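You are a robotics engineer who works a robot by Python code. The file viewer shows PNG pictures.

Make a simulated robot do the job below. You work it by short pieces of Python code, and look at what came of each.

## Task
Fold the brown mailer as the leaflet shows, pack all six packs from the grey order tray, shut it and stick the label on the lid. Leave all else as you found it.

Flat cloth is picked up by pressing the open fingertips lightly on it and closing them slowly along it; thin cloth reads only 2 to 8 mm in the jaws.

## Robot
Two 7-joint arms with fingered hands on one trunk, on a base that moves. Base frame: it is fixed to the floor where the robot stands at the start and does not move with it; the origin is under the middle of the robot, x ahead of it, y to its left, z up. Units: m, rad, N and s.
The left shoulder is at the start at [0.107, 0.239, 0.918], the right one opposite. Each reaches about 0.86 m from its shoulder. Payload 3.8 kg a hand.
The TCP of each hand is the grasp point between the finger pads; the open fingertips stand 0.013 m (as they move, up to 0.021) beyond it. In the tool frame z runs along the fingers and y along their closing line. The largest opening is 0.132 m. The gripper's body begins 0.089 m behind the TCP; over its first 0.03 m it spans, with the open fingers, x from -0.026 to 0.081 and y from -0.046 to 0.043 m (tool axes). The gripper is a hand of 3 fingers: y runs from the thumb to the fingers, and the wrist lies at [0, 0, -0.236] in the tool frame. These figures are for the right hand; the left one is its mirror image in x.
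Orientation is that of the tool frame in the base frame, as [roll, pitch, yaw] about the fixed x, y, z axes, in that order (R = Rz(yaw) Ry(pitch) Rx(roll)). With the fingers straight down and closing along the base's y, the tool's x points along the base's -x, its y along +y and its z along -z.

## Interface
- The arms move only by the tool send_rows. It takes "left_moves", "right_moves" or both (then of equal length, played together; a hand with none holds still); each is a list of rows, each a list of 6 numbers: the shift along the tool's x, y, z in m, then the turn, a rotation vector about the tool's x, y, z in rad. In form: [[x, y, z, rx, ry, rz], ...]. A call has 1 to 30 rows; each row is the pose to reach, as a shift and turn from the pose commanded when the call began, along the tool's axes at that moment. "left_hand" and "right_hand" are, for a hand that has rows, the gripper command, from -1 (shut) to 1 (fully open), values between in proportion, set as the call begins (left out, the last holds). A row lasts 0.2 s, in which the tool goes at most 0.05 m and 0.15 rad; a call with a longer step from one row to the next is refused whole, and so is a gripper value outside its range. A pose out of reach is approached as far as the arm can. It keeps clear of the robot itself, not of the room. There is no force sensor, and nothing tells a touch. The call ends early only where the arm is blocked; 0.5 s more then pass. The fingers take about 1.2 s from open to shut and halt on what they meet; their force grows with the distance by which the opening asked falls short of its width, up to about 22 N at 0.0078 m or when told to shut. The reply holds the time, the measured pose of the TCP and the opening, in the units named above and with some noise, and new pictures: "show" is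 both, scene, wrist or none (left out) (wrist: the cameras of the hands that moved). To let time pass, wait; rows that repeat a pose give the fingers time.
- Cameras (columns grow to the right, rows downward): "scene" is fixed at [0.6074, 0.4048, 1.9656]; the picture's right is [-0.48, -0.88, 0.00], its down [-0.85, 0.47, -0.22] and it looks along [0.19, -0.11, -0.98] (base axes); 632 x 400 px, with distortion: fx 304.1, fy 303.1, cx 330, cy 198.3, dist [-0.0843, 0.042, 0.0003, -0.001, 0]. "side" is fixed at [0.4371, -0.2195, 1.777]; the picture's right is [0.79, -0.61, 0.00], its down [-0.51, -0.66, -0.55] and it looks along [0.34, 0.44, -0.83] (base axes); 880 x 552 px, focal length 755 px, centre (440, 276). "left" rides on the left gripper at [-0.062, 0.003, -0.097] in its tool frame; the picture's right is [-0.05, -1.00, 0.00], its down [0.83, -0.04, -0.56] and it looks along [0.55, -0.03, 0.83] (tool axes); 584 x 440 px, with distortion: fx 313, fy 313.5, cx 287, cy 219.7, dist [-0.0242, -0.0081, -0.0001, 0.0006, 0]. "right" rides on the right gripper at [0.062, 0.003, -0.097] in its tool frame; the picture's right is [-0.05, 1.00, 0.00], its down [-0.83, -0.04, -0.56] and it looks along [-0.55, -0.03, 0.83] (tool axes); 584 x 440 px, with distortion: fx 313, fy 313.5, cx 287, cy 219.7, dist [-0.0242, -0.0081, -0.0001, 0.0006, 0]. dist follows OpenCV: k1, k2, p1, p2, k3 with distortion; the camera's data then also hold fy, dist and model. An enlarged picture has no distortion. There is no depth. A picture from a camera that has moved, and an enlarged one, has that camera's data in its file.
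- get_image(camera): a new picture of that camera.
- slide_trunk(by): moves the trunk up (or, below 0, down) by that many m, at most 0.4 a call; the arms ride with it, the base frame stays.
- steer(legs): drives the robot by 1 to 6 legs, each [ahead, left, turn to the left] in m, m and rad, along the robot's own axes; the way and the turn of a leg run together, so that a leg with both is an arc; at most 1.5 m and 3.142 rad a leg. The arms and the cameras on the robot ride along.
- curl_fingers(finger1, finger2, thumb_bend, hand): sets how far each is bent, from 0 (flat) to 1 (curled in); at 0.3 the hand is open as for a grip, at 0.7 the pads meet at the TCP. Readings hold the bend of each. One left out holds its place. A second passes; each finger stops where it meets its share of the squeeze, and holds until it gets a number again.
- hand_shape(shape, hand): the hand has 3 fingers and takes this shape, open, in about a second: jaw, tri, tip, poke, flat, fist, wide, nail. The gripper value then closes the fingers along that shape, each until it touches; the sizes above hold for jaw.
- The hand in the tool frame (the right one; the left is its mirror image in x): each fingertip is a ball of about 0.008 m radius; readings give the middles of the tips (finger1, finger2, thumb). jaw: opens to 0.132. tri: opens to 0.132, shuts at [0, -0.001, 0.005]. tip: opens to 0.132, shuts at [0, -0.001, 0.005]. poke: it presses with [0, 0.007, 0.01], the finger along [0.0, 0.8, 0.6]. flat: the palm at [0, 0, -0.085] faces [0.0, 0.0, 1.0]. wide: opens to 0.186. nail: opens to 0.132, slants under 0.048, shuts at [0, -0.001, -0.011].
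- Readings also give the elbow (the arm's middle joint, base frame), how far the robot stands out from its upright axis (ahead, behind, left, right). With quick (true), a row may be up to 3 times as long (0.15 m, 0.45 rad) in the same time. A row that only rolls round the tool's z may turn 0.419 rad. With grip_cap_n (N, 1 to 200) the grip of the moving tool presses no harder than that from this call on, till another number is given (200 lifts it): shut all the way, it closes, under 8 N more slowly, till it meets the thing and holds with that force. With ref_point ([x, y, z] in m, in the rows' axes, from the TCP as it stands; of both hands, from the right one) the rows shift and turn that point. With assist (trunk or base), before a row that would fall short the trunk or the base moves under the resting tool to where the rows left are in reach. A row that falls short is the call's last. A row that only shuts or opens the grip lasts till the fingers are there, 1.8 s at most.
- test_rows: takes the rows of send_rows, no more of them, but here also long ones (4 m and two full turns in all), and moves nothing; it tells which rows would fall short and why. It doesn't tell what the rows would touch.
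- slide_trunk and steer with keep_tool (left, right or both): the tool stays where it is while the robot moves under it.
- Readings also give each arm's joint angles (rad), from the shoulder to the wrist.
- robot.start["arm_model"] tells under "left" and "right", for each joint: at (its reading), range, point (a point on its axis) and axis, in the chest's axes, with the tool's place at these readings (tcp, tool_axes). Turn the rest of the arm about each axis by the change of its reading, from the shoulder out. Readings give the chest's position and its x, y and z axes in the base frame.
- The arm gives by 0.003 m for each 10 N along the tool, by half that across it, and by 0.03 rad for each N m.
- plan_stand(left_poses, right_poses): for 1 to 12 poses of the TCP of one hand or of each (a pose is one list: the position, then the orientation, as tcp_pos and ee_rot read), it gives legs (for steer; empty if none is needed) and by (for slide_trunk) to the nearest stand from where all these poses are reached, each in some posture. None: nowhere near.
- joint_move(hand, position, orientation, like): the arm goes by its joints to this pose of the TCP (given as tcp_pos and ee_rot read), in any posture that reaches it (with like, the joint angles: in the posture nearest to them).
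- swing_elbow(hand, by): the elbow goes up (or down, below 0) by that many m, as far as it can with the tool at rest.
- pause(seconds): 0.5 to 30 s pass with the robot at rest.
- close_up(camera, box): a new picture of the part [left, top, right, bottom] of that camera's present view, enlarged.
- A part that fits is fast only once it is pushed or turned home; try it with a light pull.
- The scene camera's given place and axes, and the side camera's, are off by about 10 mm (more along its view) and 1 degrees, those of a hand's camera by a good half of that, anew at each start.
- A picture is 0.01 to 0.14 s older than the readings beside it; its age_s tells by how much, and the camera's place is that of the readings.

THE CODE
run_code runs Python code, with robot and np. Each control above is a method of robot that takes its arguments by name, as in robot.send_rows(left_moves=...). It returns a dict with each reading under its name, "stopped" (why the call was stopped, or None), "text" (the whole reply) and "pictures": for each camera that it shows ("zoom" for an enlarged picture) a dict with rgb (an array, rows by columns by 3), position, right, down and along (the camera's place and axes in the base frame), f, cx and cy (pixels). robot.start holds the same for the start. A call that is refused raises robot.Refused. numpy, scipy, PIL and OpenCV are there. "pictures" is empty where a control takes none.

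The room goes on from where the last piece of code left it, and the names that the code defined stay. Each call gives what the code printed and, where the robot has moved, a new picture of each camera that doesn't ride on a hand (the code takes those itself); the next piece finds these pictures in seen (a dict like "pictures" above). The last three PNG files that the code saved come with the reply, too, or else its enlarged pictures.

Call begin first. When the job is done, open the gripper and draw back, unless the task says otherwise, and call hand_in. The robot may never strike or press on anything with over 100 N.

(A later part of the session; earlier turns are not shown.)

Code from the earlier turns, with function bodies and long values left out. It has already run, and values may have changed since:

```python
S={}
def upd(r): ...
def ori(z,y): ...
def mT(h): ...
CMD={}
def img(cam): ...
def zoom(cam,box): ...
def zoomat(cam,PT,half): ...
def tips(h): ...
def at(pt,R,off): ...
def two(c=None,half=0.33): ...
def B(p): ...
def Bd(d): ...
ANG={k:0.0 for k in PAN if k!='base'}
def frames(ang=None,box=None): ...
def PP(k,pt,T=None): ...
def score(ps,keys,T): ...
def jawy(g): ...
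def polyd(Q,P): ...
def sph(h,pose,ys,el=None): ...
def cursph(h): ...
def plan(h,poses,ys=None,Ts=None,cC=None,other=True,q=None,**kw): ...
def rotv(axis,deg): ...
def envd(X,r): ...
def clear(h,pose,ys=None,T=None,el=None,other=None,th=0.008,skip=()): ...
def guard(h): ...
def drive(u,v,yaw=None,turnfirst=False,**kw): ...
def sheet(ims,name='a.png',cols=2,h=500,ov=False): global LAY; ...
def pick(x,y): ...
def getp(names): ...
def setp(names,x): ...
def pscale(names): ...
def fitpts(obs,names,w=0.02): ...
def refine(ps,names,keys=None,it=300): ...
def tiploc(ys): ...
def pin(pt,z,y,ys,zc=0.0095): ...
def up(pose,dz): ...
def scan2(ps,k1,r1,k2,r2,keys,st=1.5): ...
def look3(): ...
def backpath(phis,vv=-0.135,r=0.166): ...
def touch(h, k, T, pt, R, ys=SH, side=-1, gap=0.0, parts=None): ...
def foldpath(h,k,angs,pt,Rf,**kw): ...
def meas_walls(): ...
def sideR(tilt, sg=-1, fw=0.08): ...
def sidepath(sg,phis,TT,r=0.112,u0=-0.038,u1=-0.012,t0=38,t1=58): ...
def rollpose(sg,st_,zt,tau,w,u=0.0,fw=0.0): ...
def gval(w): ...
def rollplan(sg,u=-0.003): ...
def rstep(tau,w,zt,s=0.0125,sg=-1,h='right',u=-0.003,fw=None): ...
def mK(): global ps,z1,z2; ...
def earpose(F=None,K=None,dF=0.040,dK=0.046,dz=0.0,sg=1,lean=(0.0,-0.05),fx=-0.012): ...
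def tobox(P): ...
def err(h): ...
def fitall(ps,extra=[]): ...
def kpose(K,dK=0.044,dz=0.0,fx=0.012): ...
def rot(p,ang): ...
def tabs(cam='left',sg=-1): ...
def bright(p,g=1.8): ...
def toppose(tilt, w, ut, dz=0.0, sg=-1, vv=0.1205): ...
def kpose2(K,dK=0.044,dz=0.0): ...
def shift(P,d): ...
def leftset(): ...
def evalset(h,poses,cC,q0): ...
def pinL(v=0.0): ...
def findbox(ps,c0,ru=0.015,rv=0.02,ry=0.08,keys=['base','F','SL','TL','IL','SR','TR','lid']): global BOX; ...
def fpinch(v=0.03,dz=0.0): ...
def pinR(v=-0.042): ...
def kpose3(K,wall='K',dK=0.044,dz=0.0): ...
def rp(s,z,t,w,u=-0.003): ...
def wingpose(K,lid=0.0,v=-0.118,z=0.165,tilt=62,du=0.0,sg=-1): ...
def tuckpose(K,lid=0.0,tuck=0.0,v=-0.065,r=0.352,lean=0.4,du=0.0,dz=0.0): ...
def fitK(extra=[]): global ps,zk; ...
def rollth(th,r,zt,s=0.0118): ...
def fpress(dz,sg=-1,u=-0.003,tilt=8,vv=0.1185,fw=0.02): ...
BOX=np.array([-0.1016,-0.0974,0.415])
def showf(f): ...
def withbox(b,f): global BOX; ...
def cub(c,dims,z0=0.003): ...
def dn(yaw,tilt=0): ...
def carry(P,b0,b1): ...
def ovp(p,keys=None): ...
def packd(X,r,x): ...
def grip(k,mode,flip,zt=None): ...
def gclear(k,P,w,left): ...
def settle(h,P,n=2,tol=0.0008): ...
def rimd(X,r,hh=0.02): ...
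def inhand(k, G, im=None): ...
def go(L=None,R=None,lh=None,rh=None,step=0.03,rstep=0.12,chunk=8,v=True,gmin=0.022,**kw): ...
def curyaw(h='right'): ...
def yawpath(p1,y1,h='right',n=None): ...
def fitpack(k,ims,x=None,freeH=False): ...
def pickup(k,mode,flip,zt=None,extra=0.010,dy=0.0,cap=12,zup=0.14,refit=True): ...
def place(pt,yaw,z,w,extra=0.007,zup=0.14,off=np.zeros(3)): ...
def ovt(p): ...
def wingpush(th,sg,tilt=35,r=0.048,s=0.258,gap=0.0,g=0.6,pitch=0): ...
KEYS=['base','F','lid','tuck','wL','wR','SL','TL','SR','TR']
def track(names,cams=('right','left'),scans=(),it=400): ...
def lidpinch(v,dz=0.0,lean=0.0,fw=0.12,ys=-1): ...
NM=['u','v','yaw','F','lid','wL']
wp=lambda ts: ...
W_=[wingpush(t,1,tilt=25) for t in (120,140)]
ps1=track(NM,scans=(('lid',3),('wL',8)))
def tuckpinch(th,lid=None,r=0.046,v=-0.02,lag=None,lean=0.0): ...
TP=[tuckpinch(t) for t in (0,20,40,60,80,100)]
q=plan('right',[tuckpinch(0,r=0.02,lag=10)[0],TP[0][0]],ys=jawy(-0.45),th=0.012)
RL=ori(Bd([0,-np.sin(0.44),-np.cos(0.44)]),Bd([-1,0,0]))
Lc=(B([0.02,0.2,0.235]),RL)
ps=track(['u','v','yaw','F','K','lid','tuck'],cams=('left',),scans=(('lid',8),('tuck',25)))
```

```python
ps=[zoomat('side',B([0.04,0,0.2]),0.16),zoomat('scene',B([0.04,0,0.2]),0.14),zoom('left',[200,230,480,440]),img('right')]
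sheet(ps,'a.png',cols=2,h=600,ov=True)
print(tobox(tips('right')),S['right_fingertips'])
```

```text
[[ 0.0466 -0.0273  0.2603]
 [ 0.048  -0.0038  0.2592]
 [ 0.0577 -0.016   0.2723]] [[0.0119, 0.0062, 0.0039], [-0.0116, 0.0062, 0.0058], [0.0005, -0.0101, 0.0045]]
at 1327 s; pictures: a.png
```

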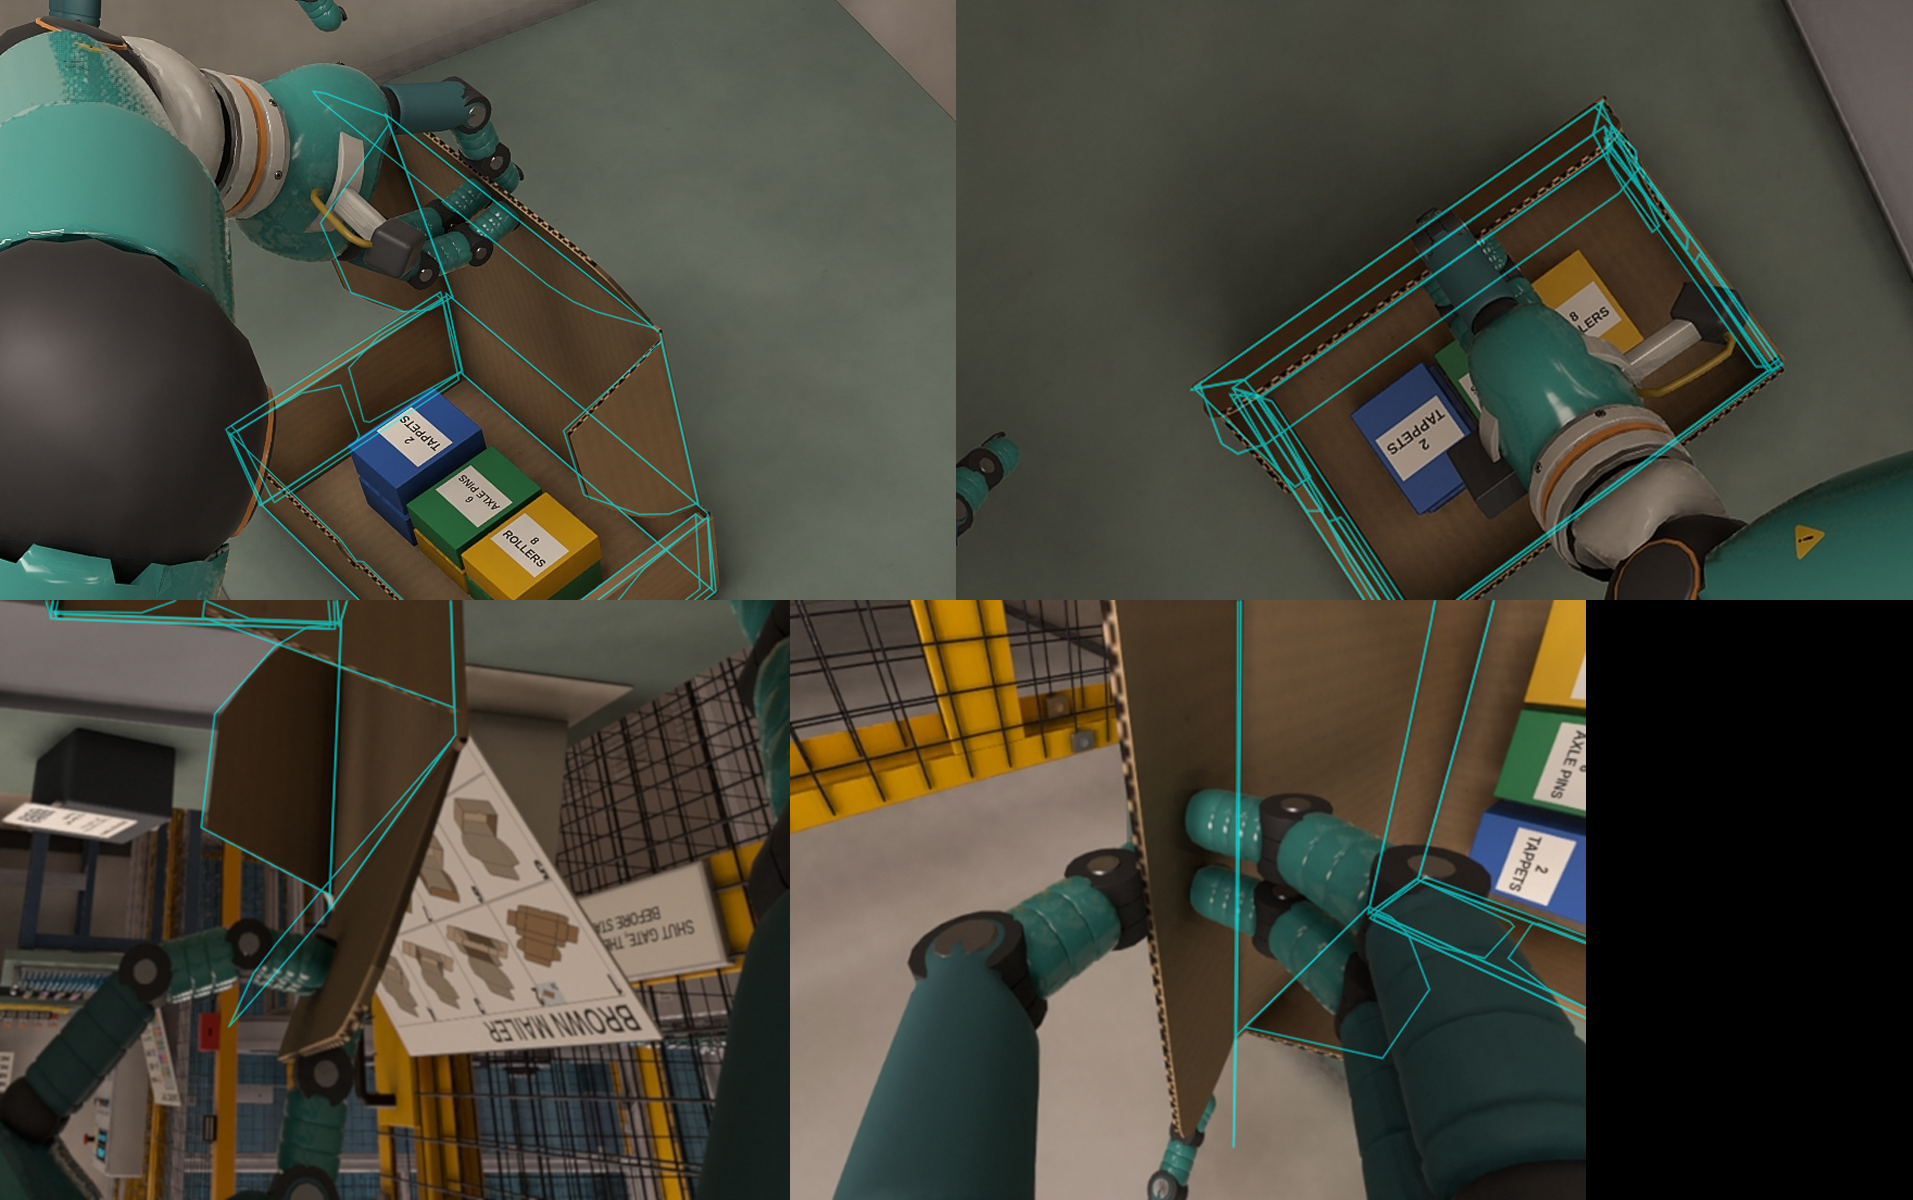

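```python
def ftuck(w=25,cams=('left','right')):
    ps=two(half=0.25)+[img(c) for c in cams]
    refine(ps,['u','v','yaw','F','K'],keys=['base','F','SL','TL','SR','TR'],it=120)
    l0,t0=ANG['lid'],ANG['tuck']
    sc=[(score(ps,['lid','wL','wR'],frames({**ANG,'lid':a})),a) for a in np.arange(l0-12,l0+12.1,1.0)]; ANG['lid']=float(max(sc)[1])
    sc=[(score(ps,['tuck'],frames({**ANG,'tuck':a})),a) for a in np.arange(t0-w,t0+w+.1,1.0)]; ANG['tuck']=float(max(sc)[1])
    refine(ps,['u','v','yaw','K','lid','tuck'],keys=KEYS,it=300); return ps
def intuck(h='right'):
    T=frames()['tuck']; return np.round((tips(h)-T[:3,3])@T[:3,:3]-[0.304,0,0],4)
ANG['tuck']=20; ps=ftuck(10); print(intuck())
sheet(ps,'a.png',cols=2,h=520,ov=True)
```

```text
{'u': -0.0626, 'v': -0.0843, 'yaw': 0.2067, 'F': 89.229, 'K': 88.4286} 114.3
{'u': -0.0626, 'v': -0.0844, 'yaw': 0.2068, 'K': 88.4468, 'lid': 5.8425, 'tuck': 20.9559} 176.1
[[ 0.0406 -0.0275  0.0059]
 [ 0.039  -0.004   0.0051]
 [ 0.0468 -0.0161 -0.0093]]
at 1327 s; pictures: a.png
```

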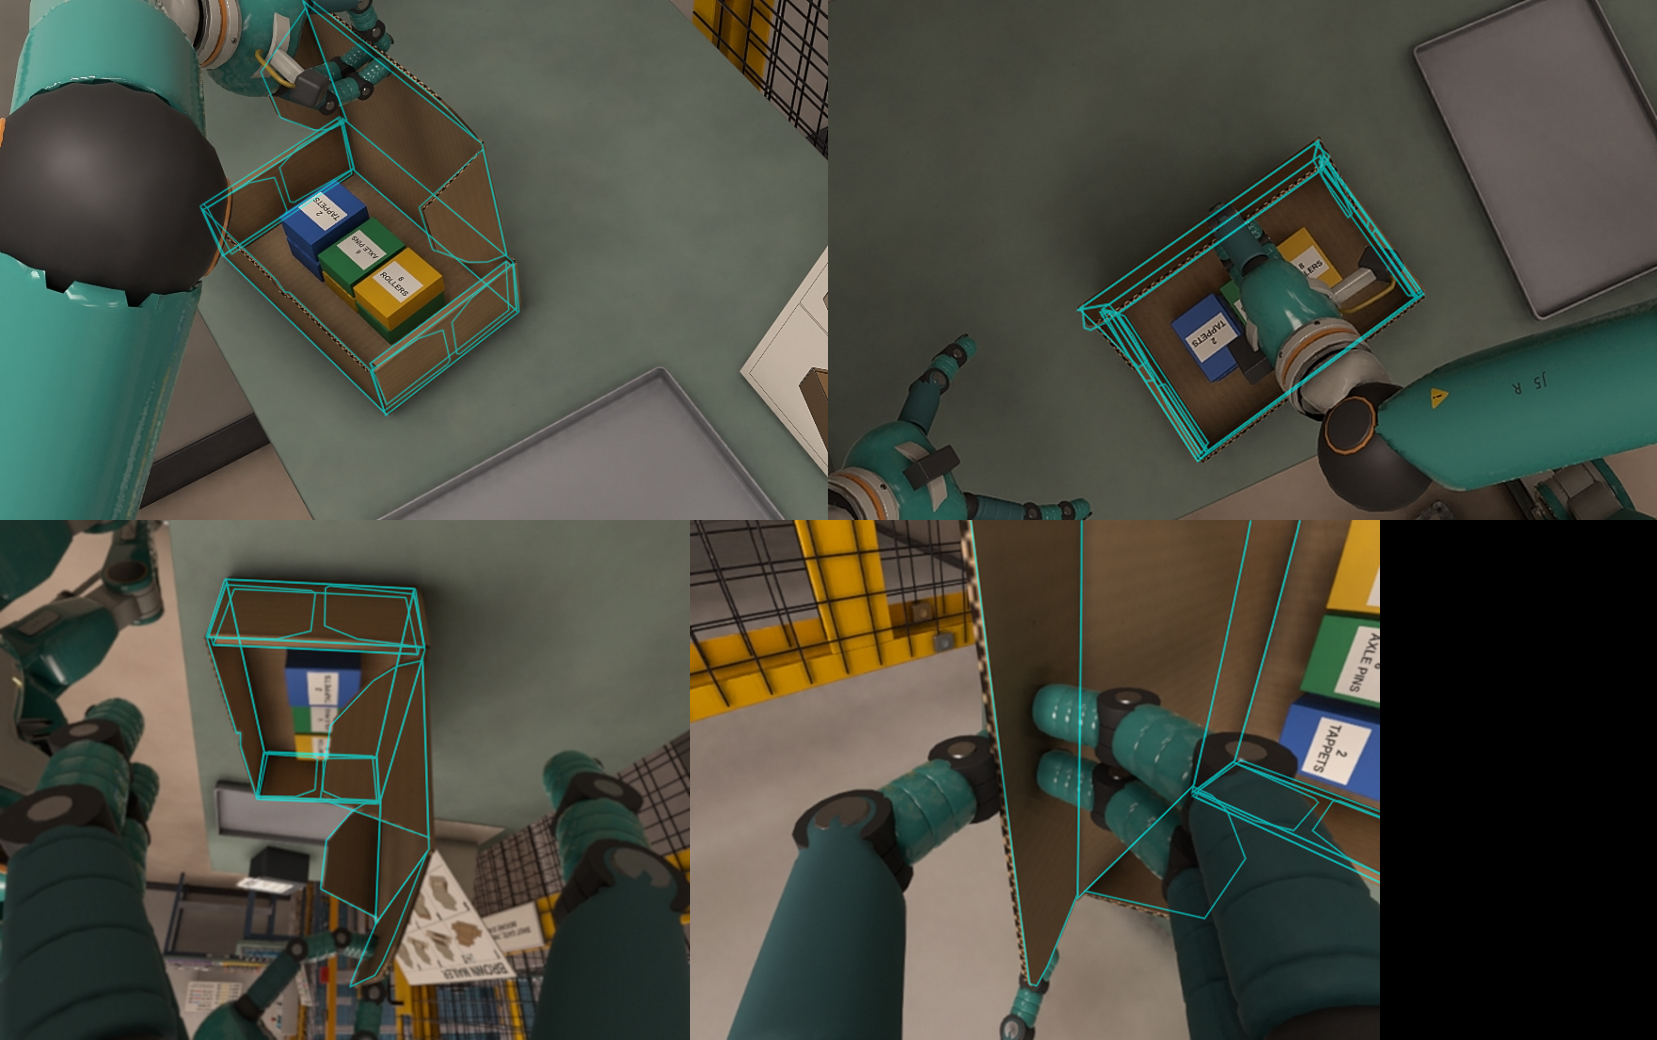

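```python
def nowr(): return intuck()[:,0]@[.25,.25,.5]
def tstep(ths,lids,lags,pre=1.0):
    r=nowr(); e=(CMD['right'][0]-mT('right')[0])
    cur=tuckpinch(ANG['tuck'],ANG['lid'],r=r,v=intuck()[2,1],lag=(np.degrees(np.arcsin(np.clip(tobox(mT('right')[1][:,2]+[BOX[0],BOX[1],0])[0,0],-1,1)))-(ANG['K']-90+ANG['lid']+ANG['tuck'])))[0]
    d=mT('right')[0]-cur[0]; print('r',r,'pre',np.round(e*1000,1),'model off',np.round(d*1000,1))
    go(R=[up(tuckpinch(t,l,r=r,v=intuck()[2,1],lag=g)[0],d+e*pre) for t,l,g in zip(ths,lids,lags)],step=0.004,rstep=0.05,rh=-1,grip_cap_n=22)
    ANG['tuck']=ths[-1]; ANG['lid']=lids[-1]
tstep((30,40,50),(4,2,0),(18,13,10))
ps=ftuck(25); print(intuck())
sheet(ps,'a.png',cols=2,h=520,ov=True)
```

```text
r 0.043300000000000005 pre [ 3.  -1.8 -7.2] model off [ 0.2  0.5 -0.6]
R p [-0.0097 -0.0896  0.2523] err [-0.9596  1.9542  2.5515] rerr [ 0.003 -0.009  0.005] w 0.0006 q [2.665, 0.435, -1.993, 1.794, 1.234, -1.084, -1.093] elb [-0.23 -0.38  0.53]
{'u': -0.0626, 'v': -0.0844, 'yaw': 0.206, 'F': 89.2551, 'K': 89.1329} 111.9
{'u': -0.0626, 'v': -0.0843, 'yaw': 0.207, 'K': 89.1271, 'lid': -2.7982, 'tuck': 57.5603} 177.2
[[ 0.0425 -0.0277  0.0066]
 [ 0.0414 -0.0036  0.0069]
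 [ 0.0445 -0.0161 -0.0076]]
at 1328 s; pictures: scene, side, a.png
```

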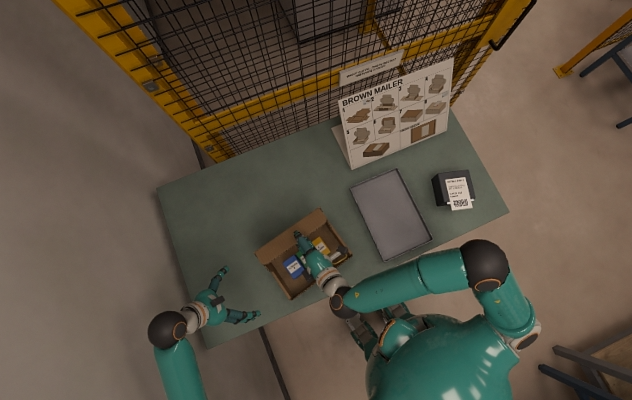

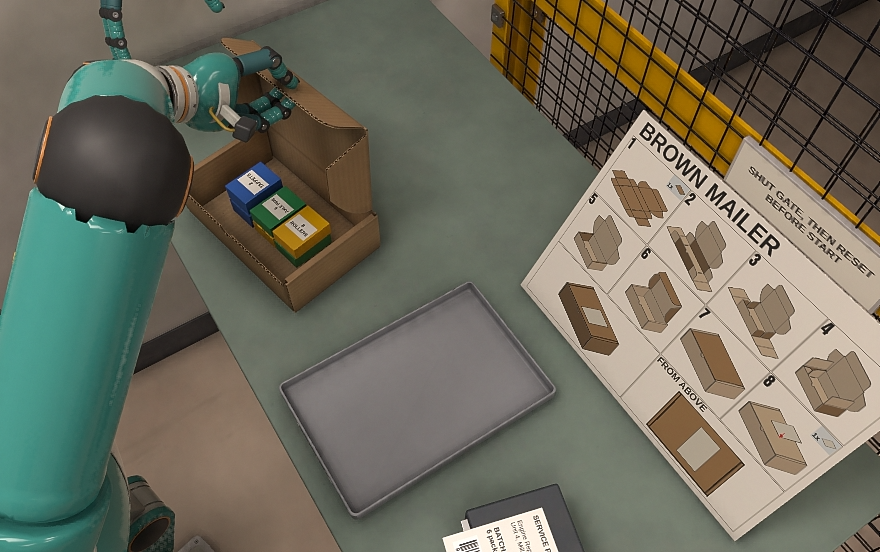

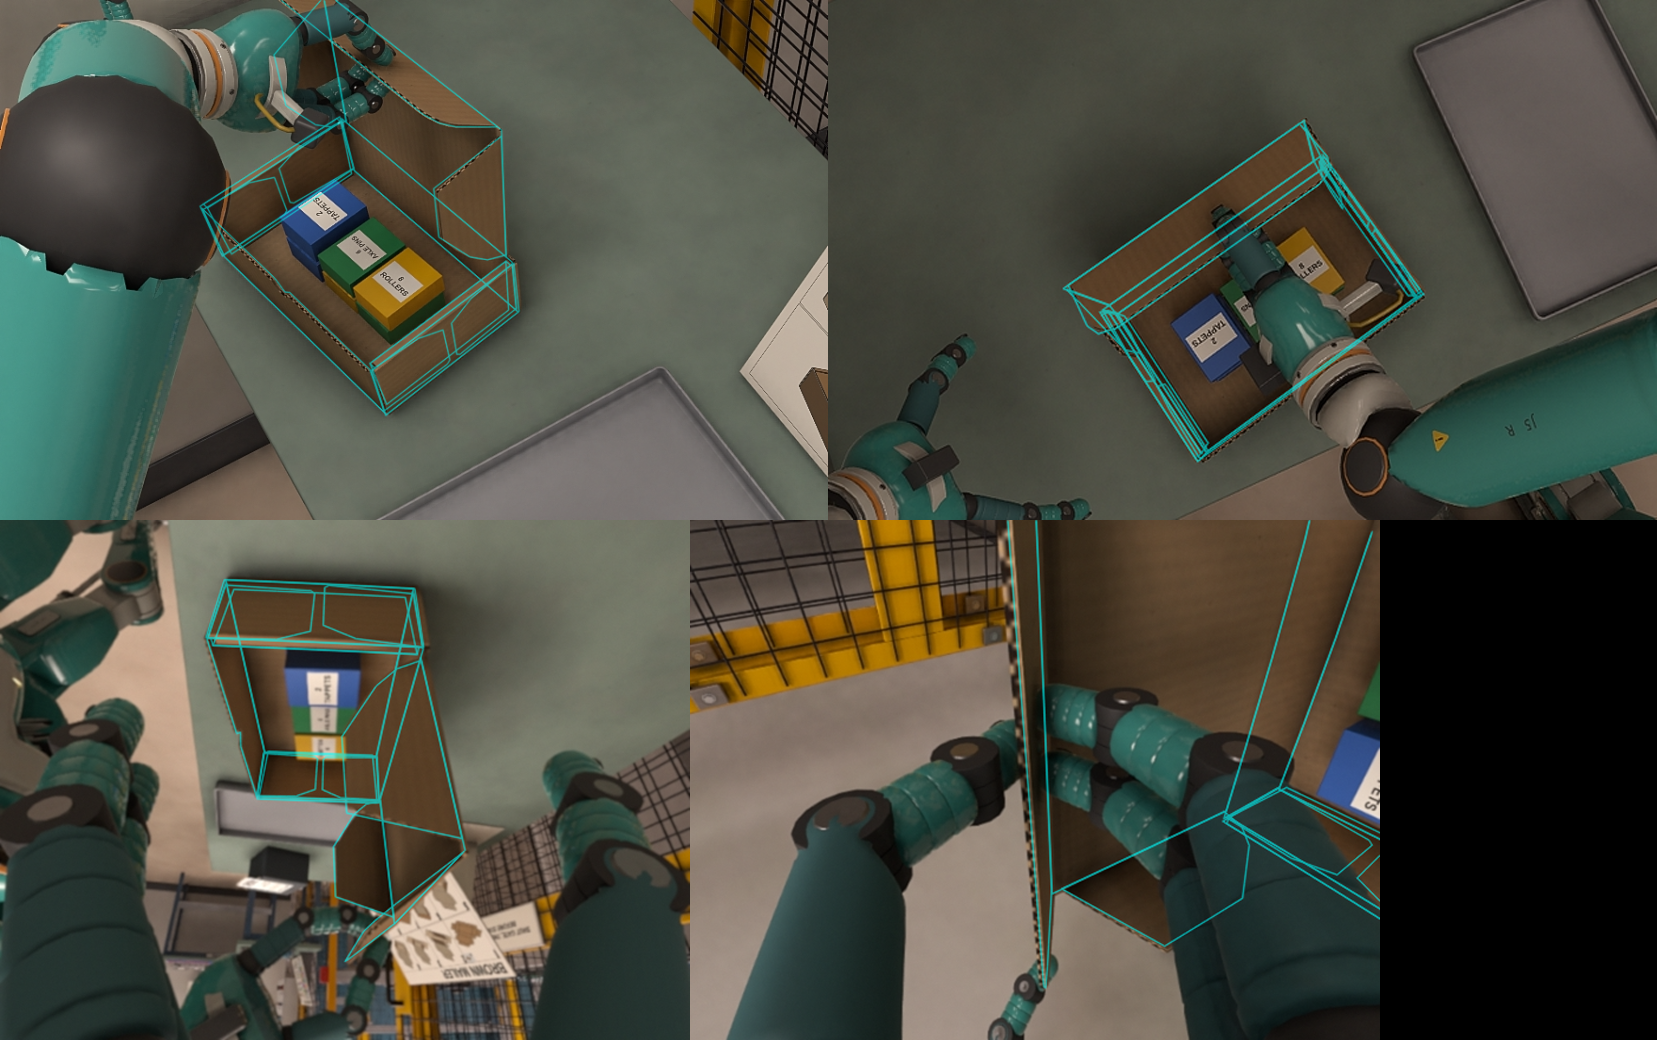

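```python
tstep((66,74,82),(-1,1,3),(2,-3,-8))
ps=ftuck(12); print(intuck())
tstep((90,97),(4,5),(-12,-16))
ps=ftuck(12); print(intuck())
sheet(ps,'a.png',cols=2,h=520,ov=True)
```

```text
r 0.043225 pre [ 1.  -2.  -2.6] model off [ 0.1  0.1 -1.7]
R p [-0.0354 -0.0947  0.2306] err [-3.2075  1.7329  2.9348] rerr [ 0.003 -0.005  0.009] w 0.0006 q [2.625, 0.298, -2.028, 1.976, 0.876, -1.408, -0.684] elb [-0.23 -0.35  0.5 ]
{'u': -0.063, 'v': -0.0845, 'yaw': 0.21, 'F': 89.3248, 'K': 89.7055} 97.6
{'u': -0.0626, 'v': -0.0845, 'yaw': 0.2054, 'K': 89.5913, 'lid': 2.0175, 'tuck': 81.9818} 171.8
[[ 0.0472 -0.0283  0.0086]
 [ 0.0465 -0.0033  0.0079]
 [ 0.0455 -0.0151 -0.0067]]
r 0.046175 pre [ 3.2 -1.7 -2.9] model off [ 0.2 -0.5 -2. ]
R p [-0.0421 -0.0961  0.2155] err [-2.6828  1.8509  3.4047] rerr [ 0.003 -0.008  0.009] w 0.0007 q [2.585, 0.168, -2.098, 1.981, 0.768, -1.588, -0.529] elb [-0.24 -0.31  0.48]
{'u': -0.0628, 'v': -0.0845, 'yaw': 0.2038, 'F': 89.6589, 'K': 90.3489} 94.7
{'u': -0.0628, 'v': -0.0847, 'yaw': 0.2032, 'K': 90.3568, 'lid': 3.8558, 'tuck': 97.9045} 174.2
[[ 0.048  -0.0281  0.0076]
 [ 0.0463 -0.0022  0.0077]
 [ 0.044  -0.0149 -0.0072]]
at 1332 s; pictures: scene, side, a.png
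```

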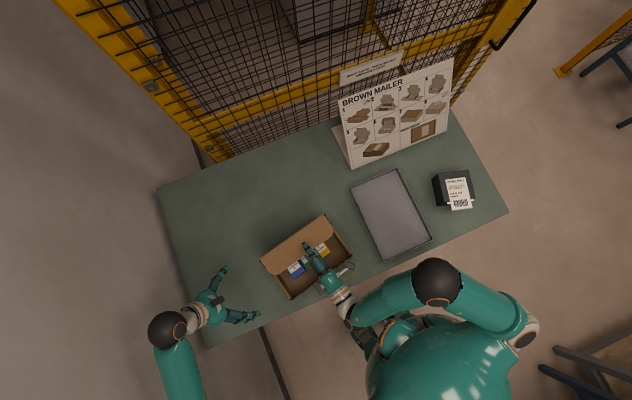

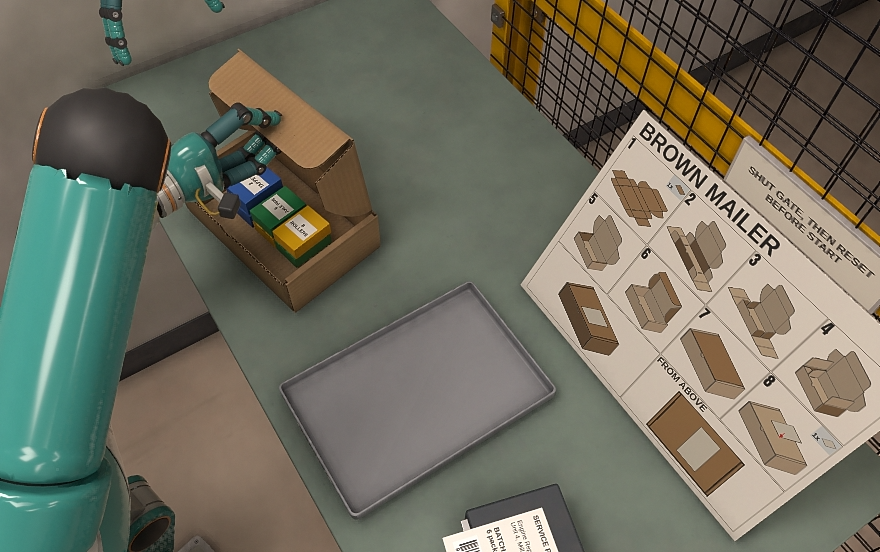

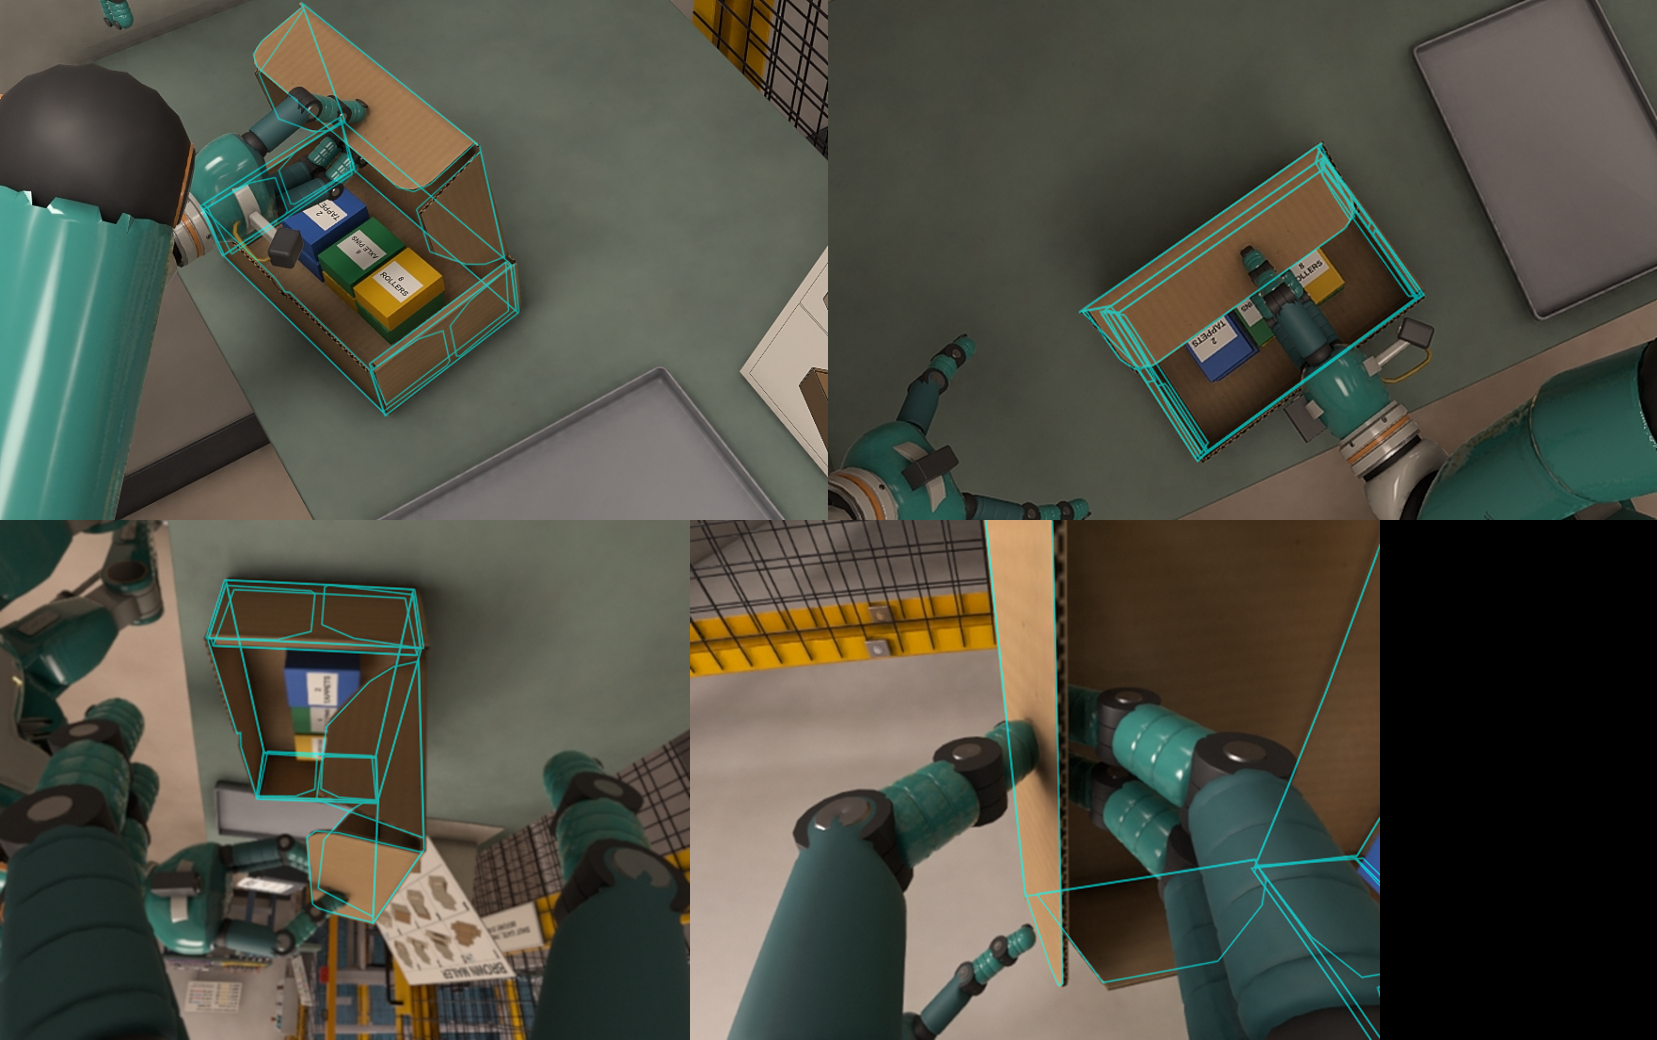

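```python
tstep((88,78,68,60),(3,2,1,0),(-12,-8,-4,0),pre=0.0)
go(R=[CMD['right']]*4,rh=-0.3,grip_cap_n=200,v=False); upd(robot.pause(seconds=0.6))
c=CMD['right']; go(R=up(c,-c[1][:,2]*0.05),step=0.015); upd(robot.pause(seconds=1))
ps=ftuck(20)
refine(ps,['wL','wR'],keys=['wL','wR'],it=80)
sheet(ps,'a.png',cols=2,h=520,ov=True)
```

```text
r 0.045575 pre [ 2.7 -1.9 -3.4] model off [ 0.2 -0.4 -1.3]
R p [-0.0274 -0.0938  0.2495] err [-0.6988 -0.8937 -0.4316] rerr [ 0.004 -0.004  0.011] w 0.0 q [2.634, 0.449, -1.922, 1.861, 1.169, -1.192, -1.042] elb [-0.22 -0.39  0.52]
R p [-0.0699 -0.1022  0.276 ] err [-0.6741 -0.4514  1.3386] rerr [ 0.002 -0.008  0.01 ] w 0.0468 q [2.677, 0.494, -1.815, 1.96, 1.225, -1.302, -1.033] elb [-0.23 -0.4   0.54]
{'u': -0.0631, 'v': -0.0838, 'yaw': 0.2113, 'F': 89.5668, 'K': 90.2977} 102.4
{'u': -0.0631, 'v': -0.0839, 'yaw': 0.2108, 'K': 90.2376, 'lid': -2.476, 'tuck': 60.3347} 175.3
{'wL': 97.2739, 'wR': 96.9856} 20.7
at 1340 s; pictures: scene, side, a.png
```

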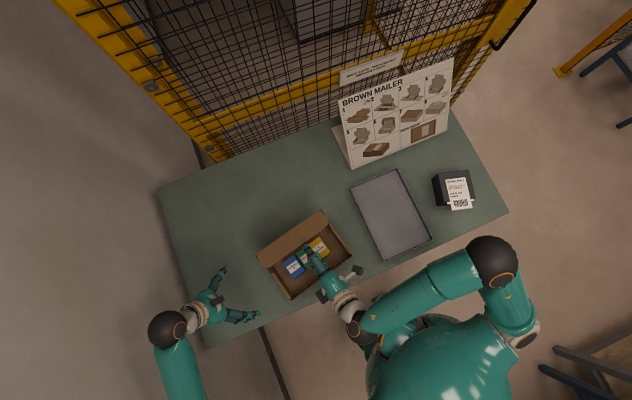

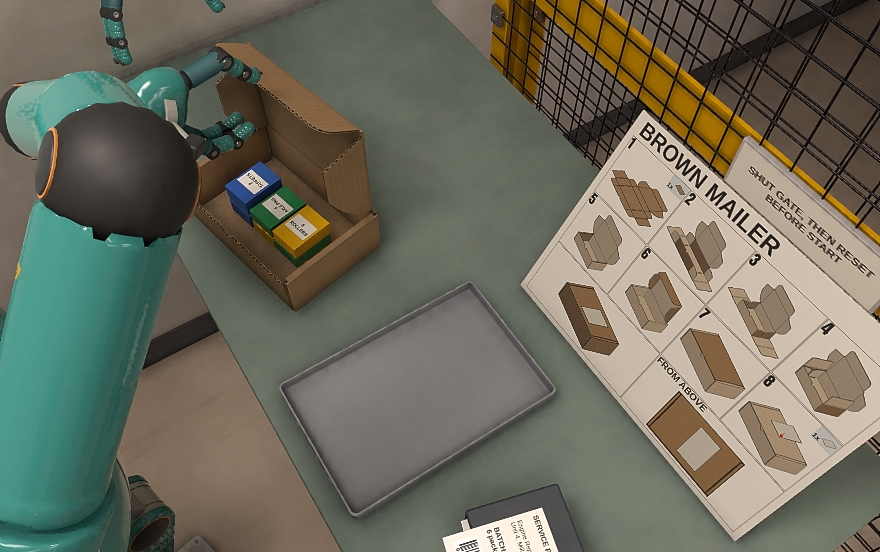

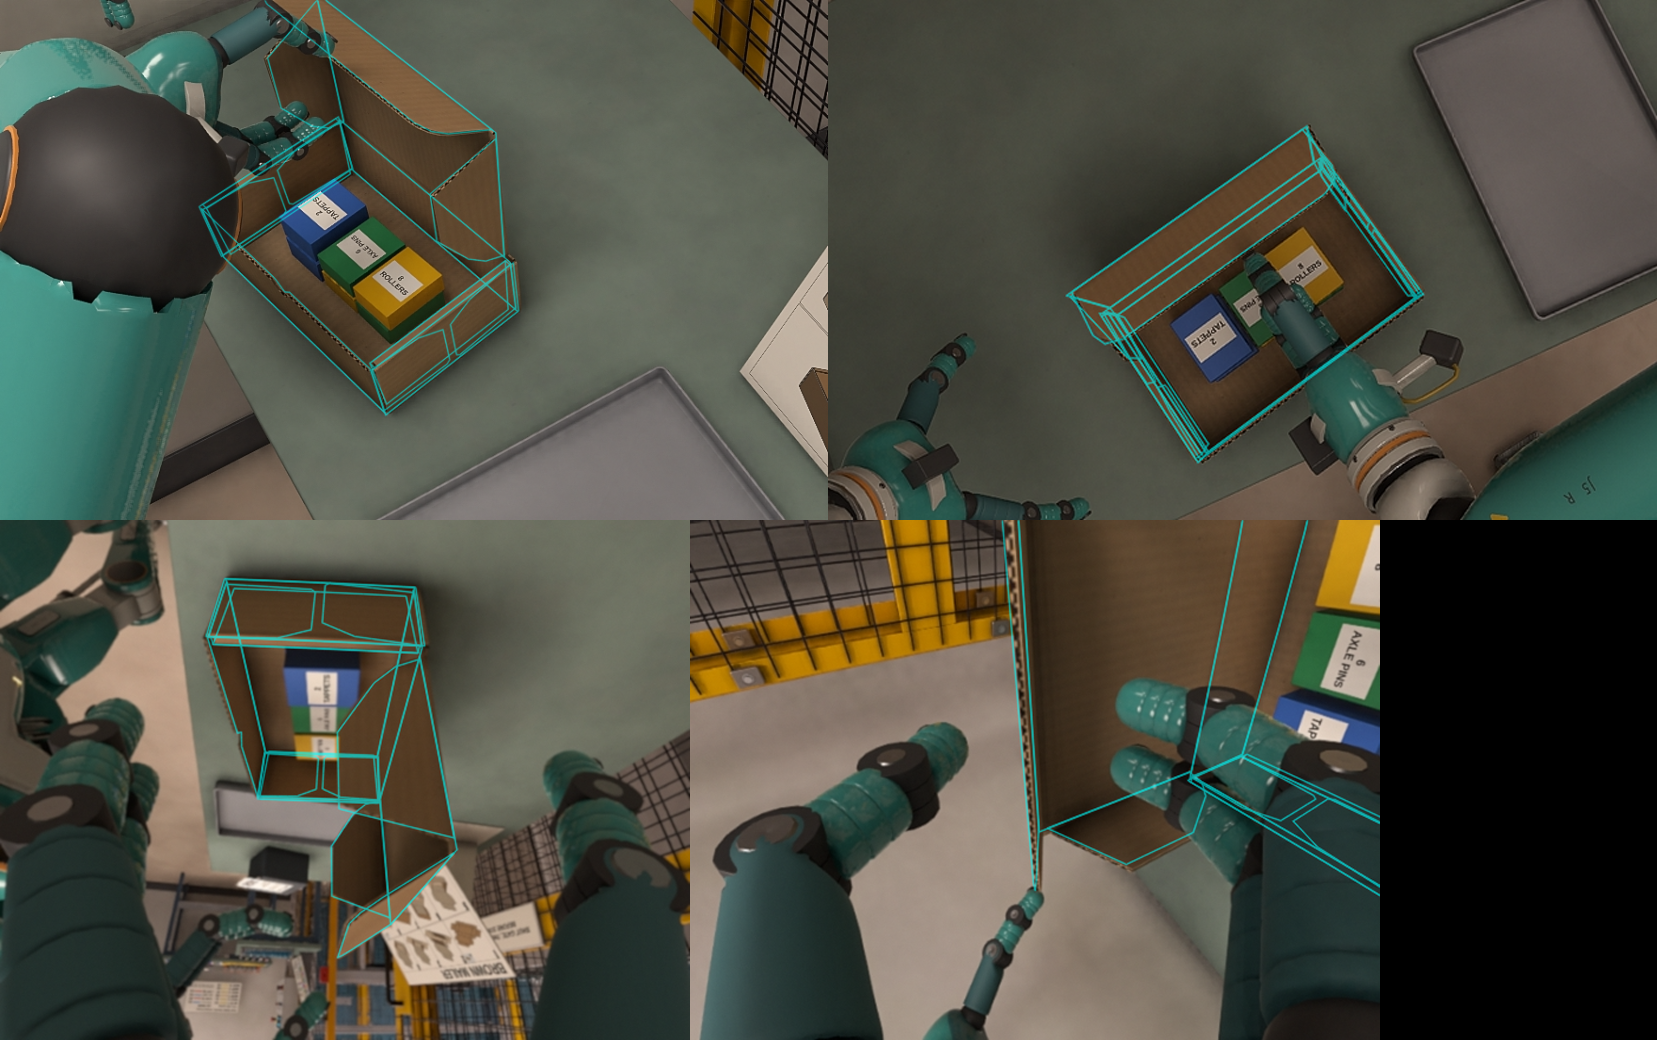

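```python
def pitchR(p): 
    p=np.radians(p); return ori(Bd([np.sin(p),0,-np.cos(p)]),Bd([-np.cos(p),0,-np.sin(p)]))
def strad(lid,a,pitch,g=0.7,v=-0.01,gap=0.0,th=None):
    T=frames({**ANG,'lid':lid,'tuck':ANG['tuck'] if th is None else th}); c=PP('lid',[0.304-a,v,-(0.0095+gap)],T)
    return at(c,pitchR(pitch),[0,jawy(g)[1],0.004]),T
l0=ANG['lid']
app=[(B([-0.02,-0.01,0.3]),pitchR(35)),up(strad(l0,0.02,14,gap=0.015)[0],0.09),up(strad(l0,0.02,8,gap=0.012)[0],0.04),strad(l0,0.02,3,gap=0.010)[0]]
q=plan('right',app,ys=jawy(0.7),th=0.015)
SP=[strad(l,a,p) for l,a,p in((l0,0.02,3),(8,0.024,3),(18,0.028,2),(28,0.032,0),(38,0.035,0),(48,0.035,0),(56,0.035,0))]
plan('right',[s[0] for s in SP],ys=jawy(0.7),Ts=[s[1] for s in SP],th=0.015,q=q)
```

```text
0 [-0.081 -0.098  0.3  ] q [ 2.6  0.6 -1.6  1.6  1.7 -1.4 -1.6]  el [-0.21 -0.42  0.52] {}
1 [-0.018 -0.085  0.284] q [ 2.4  0.4 -1.5  1.   1.9 -1.6 -2.1]  el [-0.18 -0.37  0.46] {}
2 [-0.022 -0.085  0.24 ] q [ 2.3  0.3 -1.5  0.9  1.9 -1.6 -2.1]  el [-0.17 -0.37  0.43] {}
3 [-0.024 -0.086  0.206] q [ 2.2  0.3 -1.5  0.9  2.  -1.6 -2.1]  el [-0.16 -0.36  0.41] {'ttip>lid': 11, 'tM>lid': 5, 'tD>lid': 6, 'tM>tuck': 5, 'tD>tuck': 6}
0 [-0.034 -0.088  0.207] q [ 2.2  0.3 -1.5  1.   2.  -1.6 -2.1]  el [-0.16 -0.37  0.41] {'ttip>lid': 1, 'tM>lid': -2, 'tD>lid': -4, 'ttip>tuck': 13, 'tM>tuck': -2, 'tD>tuck': -4}
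1 [-0.057 -0.093  0.203] q [ 2.2  0.4 -1.5  1.1  2.  -1.6 -2. ]  el [-0.16 -0.38  0.42] {'ttip>lid': 0, 'tM>lid': -1, 'tD>lid': 0, 'tM>tuck': -1, 'tD>tuck': 0}
2 [-0.078 -0.097  0.197] q [ 2.2  0.4 -1.5  1.2  2.  -1.5 -1.9]  el [-0.15 -0.39  0.42] {'ttip>lid': 0, 'tM>lid': 3, 'tD>lid': 2, 'tM>tuck': 3, 'tD>tuck': 6}
3 [-0.096 -0.101  0.189] q [ 2.2  0.4 -1.5  1.3  2.  -1.5 -1.9]  el [-0.15 -0.4   0.42] {'ttip>lid': 0, 'tM>lid': 9, 'tD>lid': 4, 'tM>tuck': 10, 'tD>tuck': 12}
4 [-0.112 -0.105  0.176] q [ 2.2  0.5 -1.5  1.4  2.  -1.5 -1.8]  el [-0.15 -0.4   0.42] {'ttip>lid': 0, 'tM>lid': 13, 'tD>lid': 5}
5 [-0.128 -0.108  0.163] q [ 2.2  0.5 -1.5  1.5  2.  -1.5 -1.8]  el [-0.15 -0.41  0.42] {'ttip>lid': 0, 'tD>lid': 7}
6 [-0.139 -0.11   0.151] q [ 2.2  0.5 -1.5  1.5  2.  -1.4 -1.7]  el [-0.14 -0.41  0.42] {'ttip>lid': 0, 'tD>lid': 8}
at 1340 s; pictures: none, as the robot has not moved
```

```python
go(R=app,rh=0.7,step=0.02); upd(robot.pause(seconds=0.5))
go(R=[strad(l,a,p,gap=g_)[0] for l,a,p,g_ in((l0,0.02,3,0.004),(3,0.022,3,0.002),(8,0.024,3,0.001),(18,0.028,2,0),(28,0.032,0,0))],step=0.006)
ANG['lid']=26
ps=ftuck(10)
sheet(ps,'a.png',cols=2,h=520,ov=True)
```

```text
R p [-0.0259 -0.0852  0.2053] err [-1.711   0.6184 -0.9241] rerr [ 0.005 -0.004  0.007] w 0.1121 q [2.269, 0.323, -1.574, 0.913, 2.039, -1.564, -2.136] elb [-0.16 -0.36  0.42]
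R p [-0.0968 -0.1014  0.1902] err [-1.0075 -0.2852  1.5462] rerr [ 0.005 -0.004  0.006] w 0.1126 q [2.272, 0.442, -1.567, 1.292, 2.086, -1.475, -1.904] elb [-0.16 -0.39  0.44]
{'u': -0.0632, 'v': -0.0842, 'yaw': 0.2268, 'F': 90.0719, 'K': 89.7767} 70.5
{'u': -0.0626, 'v': -0.0848, 'yaw': 0.2196, 'K': 89.9435, 'lid': 28.2083, 'tuck': 55.492} 123.3
at 1348 s; pictures: scene, side, a.png
```

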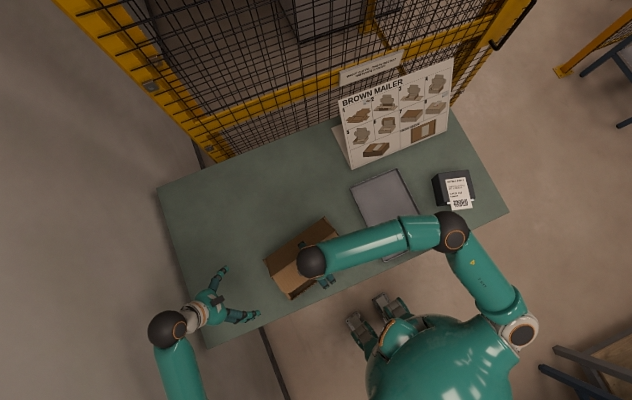

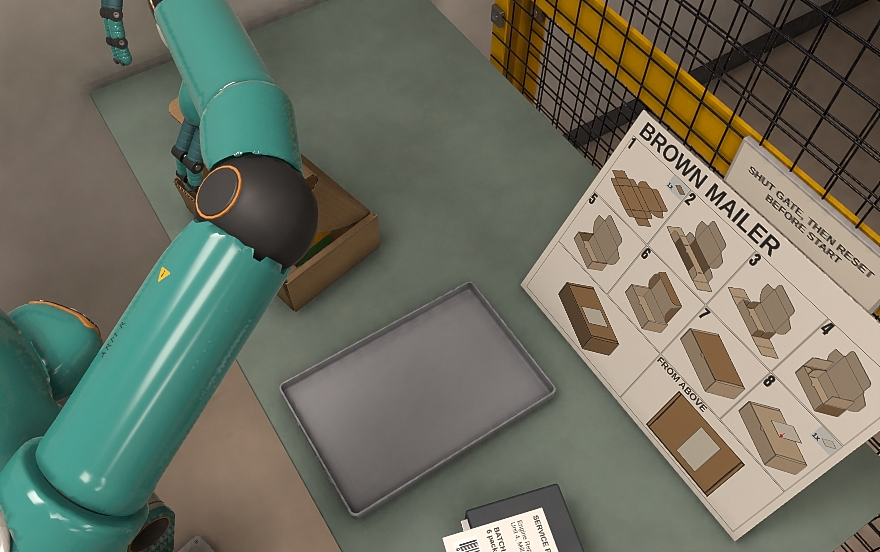

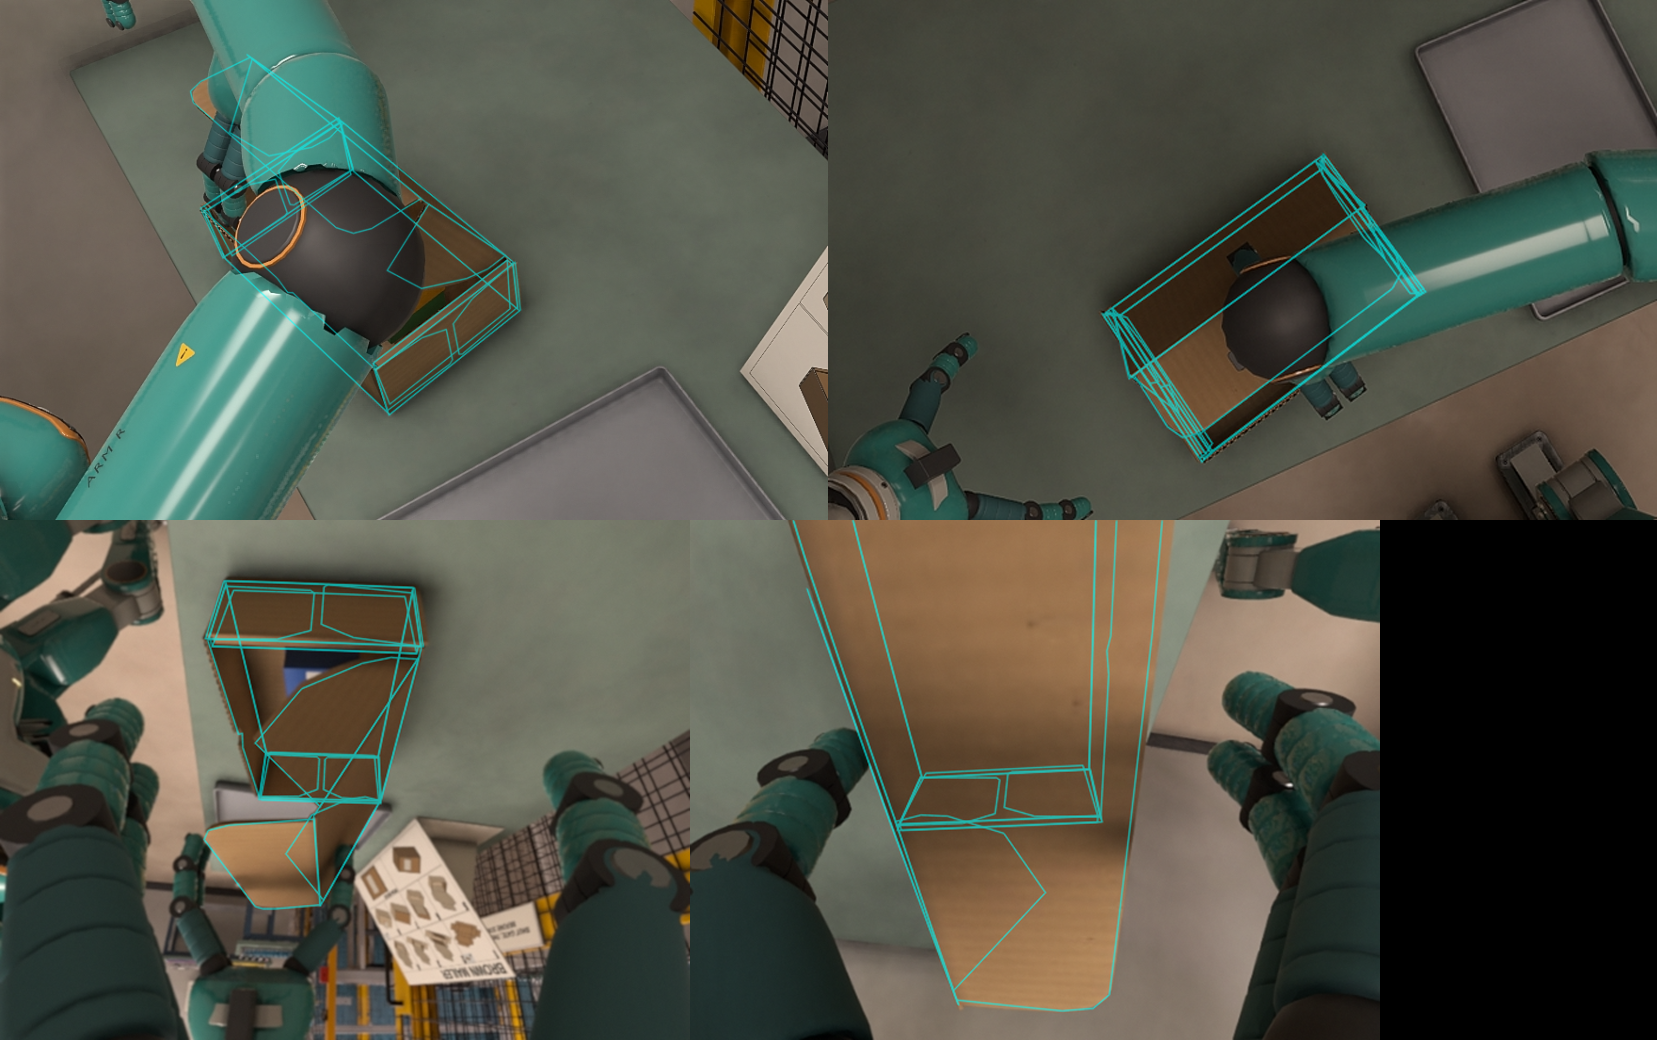

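```python
BOX[:]=[-0.0629,-0.0842,0.208]; ANG['F']=89; ANG['K']=90; ANG['tuck']=58
Lc2=(B([-0.065,0.19,0.13]),ori(Bd([0,-np.sin(0.3),-np.cos(0.3)]),Bd([-1,0,0])))
plan('left',[Lc2],ys=jawy(1),th=0.03)
go(R=[strad(l,a,p)[0] for l,a,p in((36,0.035,0),(44,0.036,0),(52,0.036,0))],step=0.006); ANG['lid']=52
go(L=Lc2); upd(robot.pause(seconds=0.5))
ps=two(half=0.2)+[img('left'),img('right')]
sheet(ps,'a.png',cols=2,h=560,ov=True)
```

```text
0 [-0.166  0.088  0.13 ] q [ 1.3  1.6 -0.8  2.   2.  -1.4 -2.4]  el [-0.45  0.28  0.33] {}
R p [-0.1324 -0.1103  0.1585] err [-0.5892 -1.3556  1.2893] rerr [ 0.004 -0.004  0.009] w 0.1126 q [2.276, 0.476, -1.595, 1.492, 2.068, -1.37, -1.768] elb [-0.15 -0.41  0.44]
L p [-0.1655  0.0882  0.1289] err [ 0.249  -0.1277 -1.1   ] rerr [-0.006 -0.001  0.003] w 0.1316 q [1.23, 1.585, -0.77, 1.955, 1.965, -1.457, -2.403] elb [-0.45  0.28  0.32]
at 1353 s; pictures: scene, side, a.png
```

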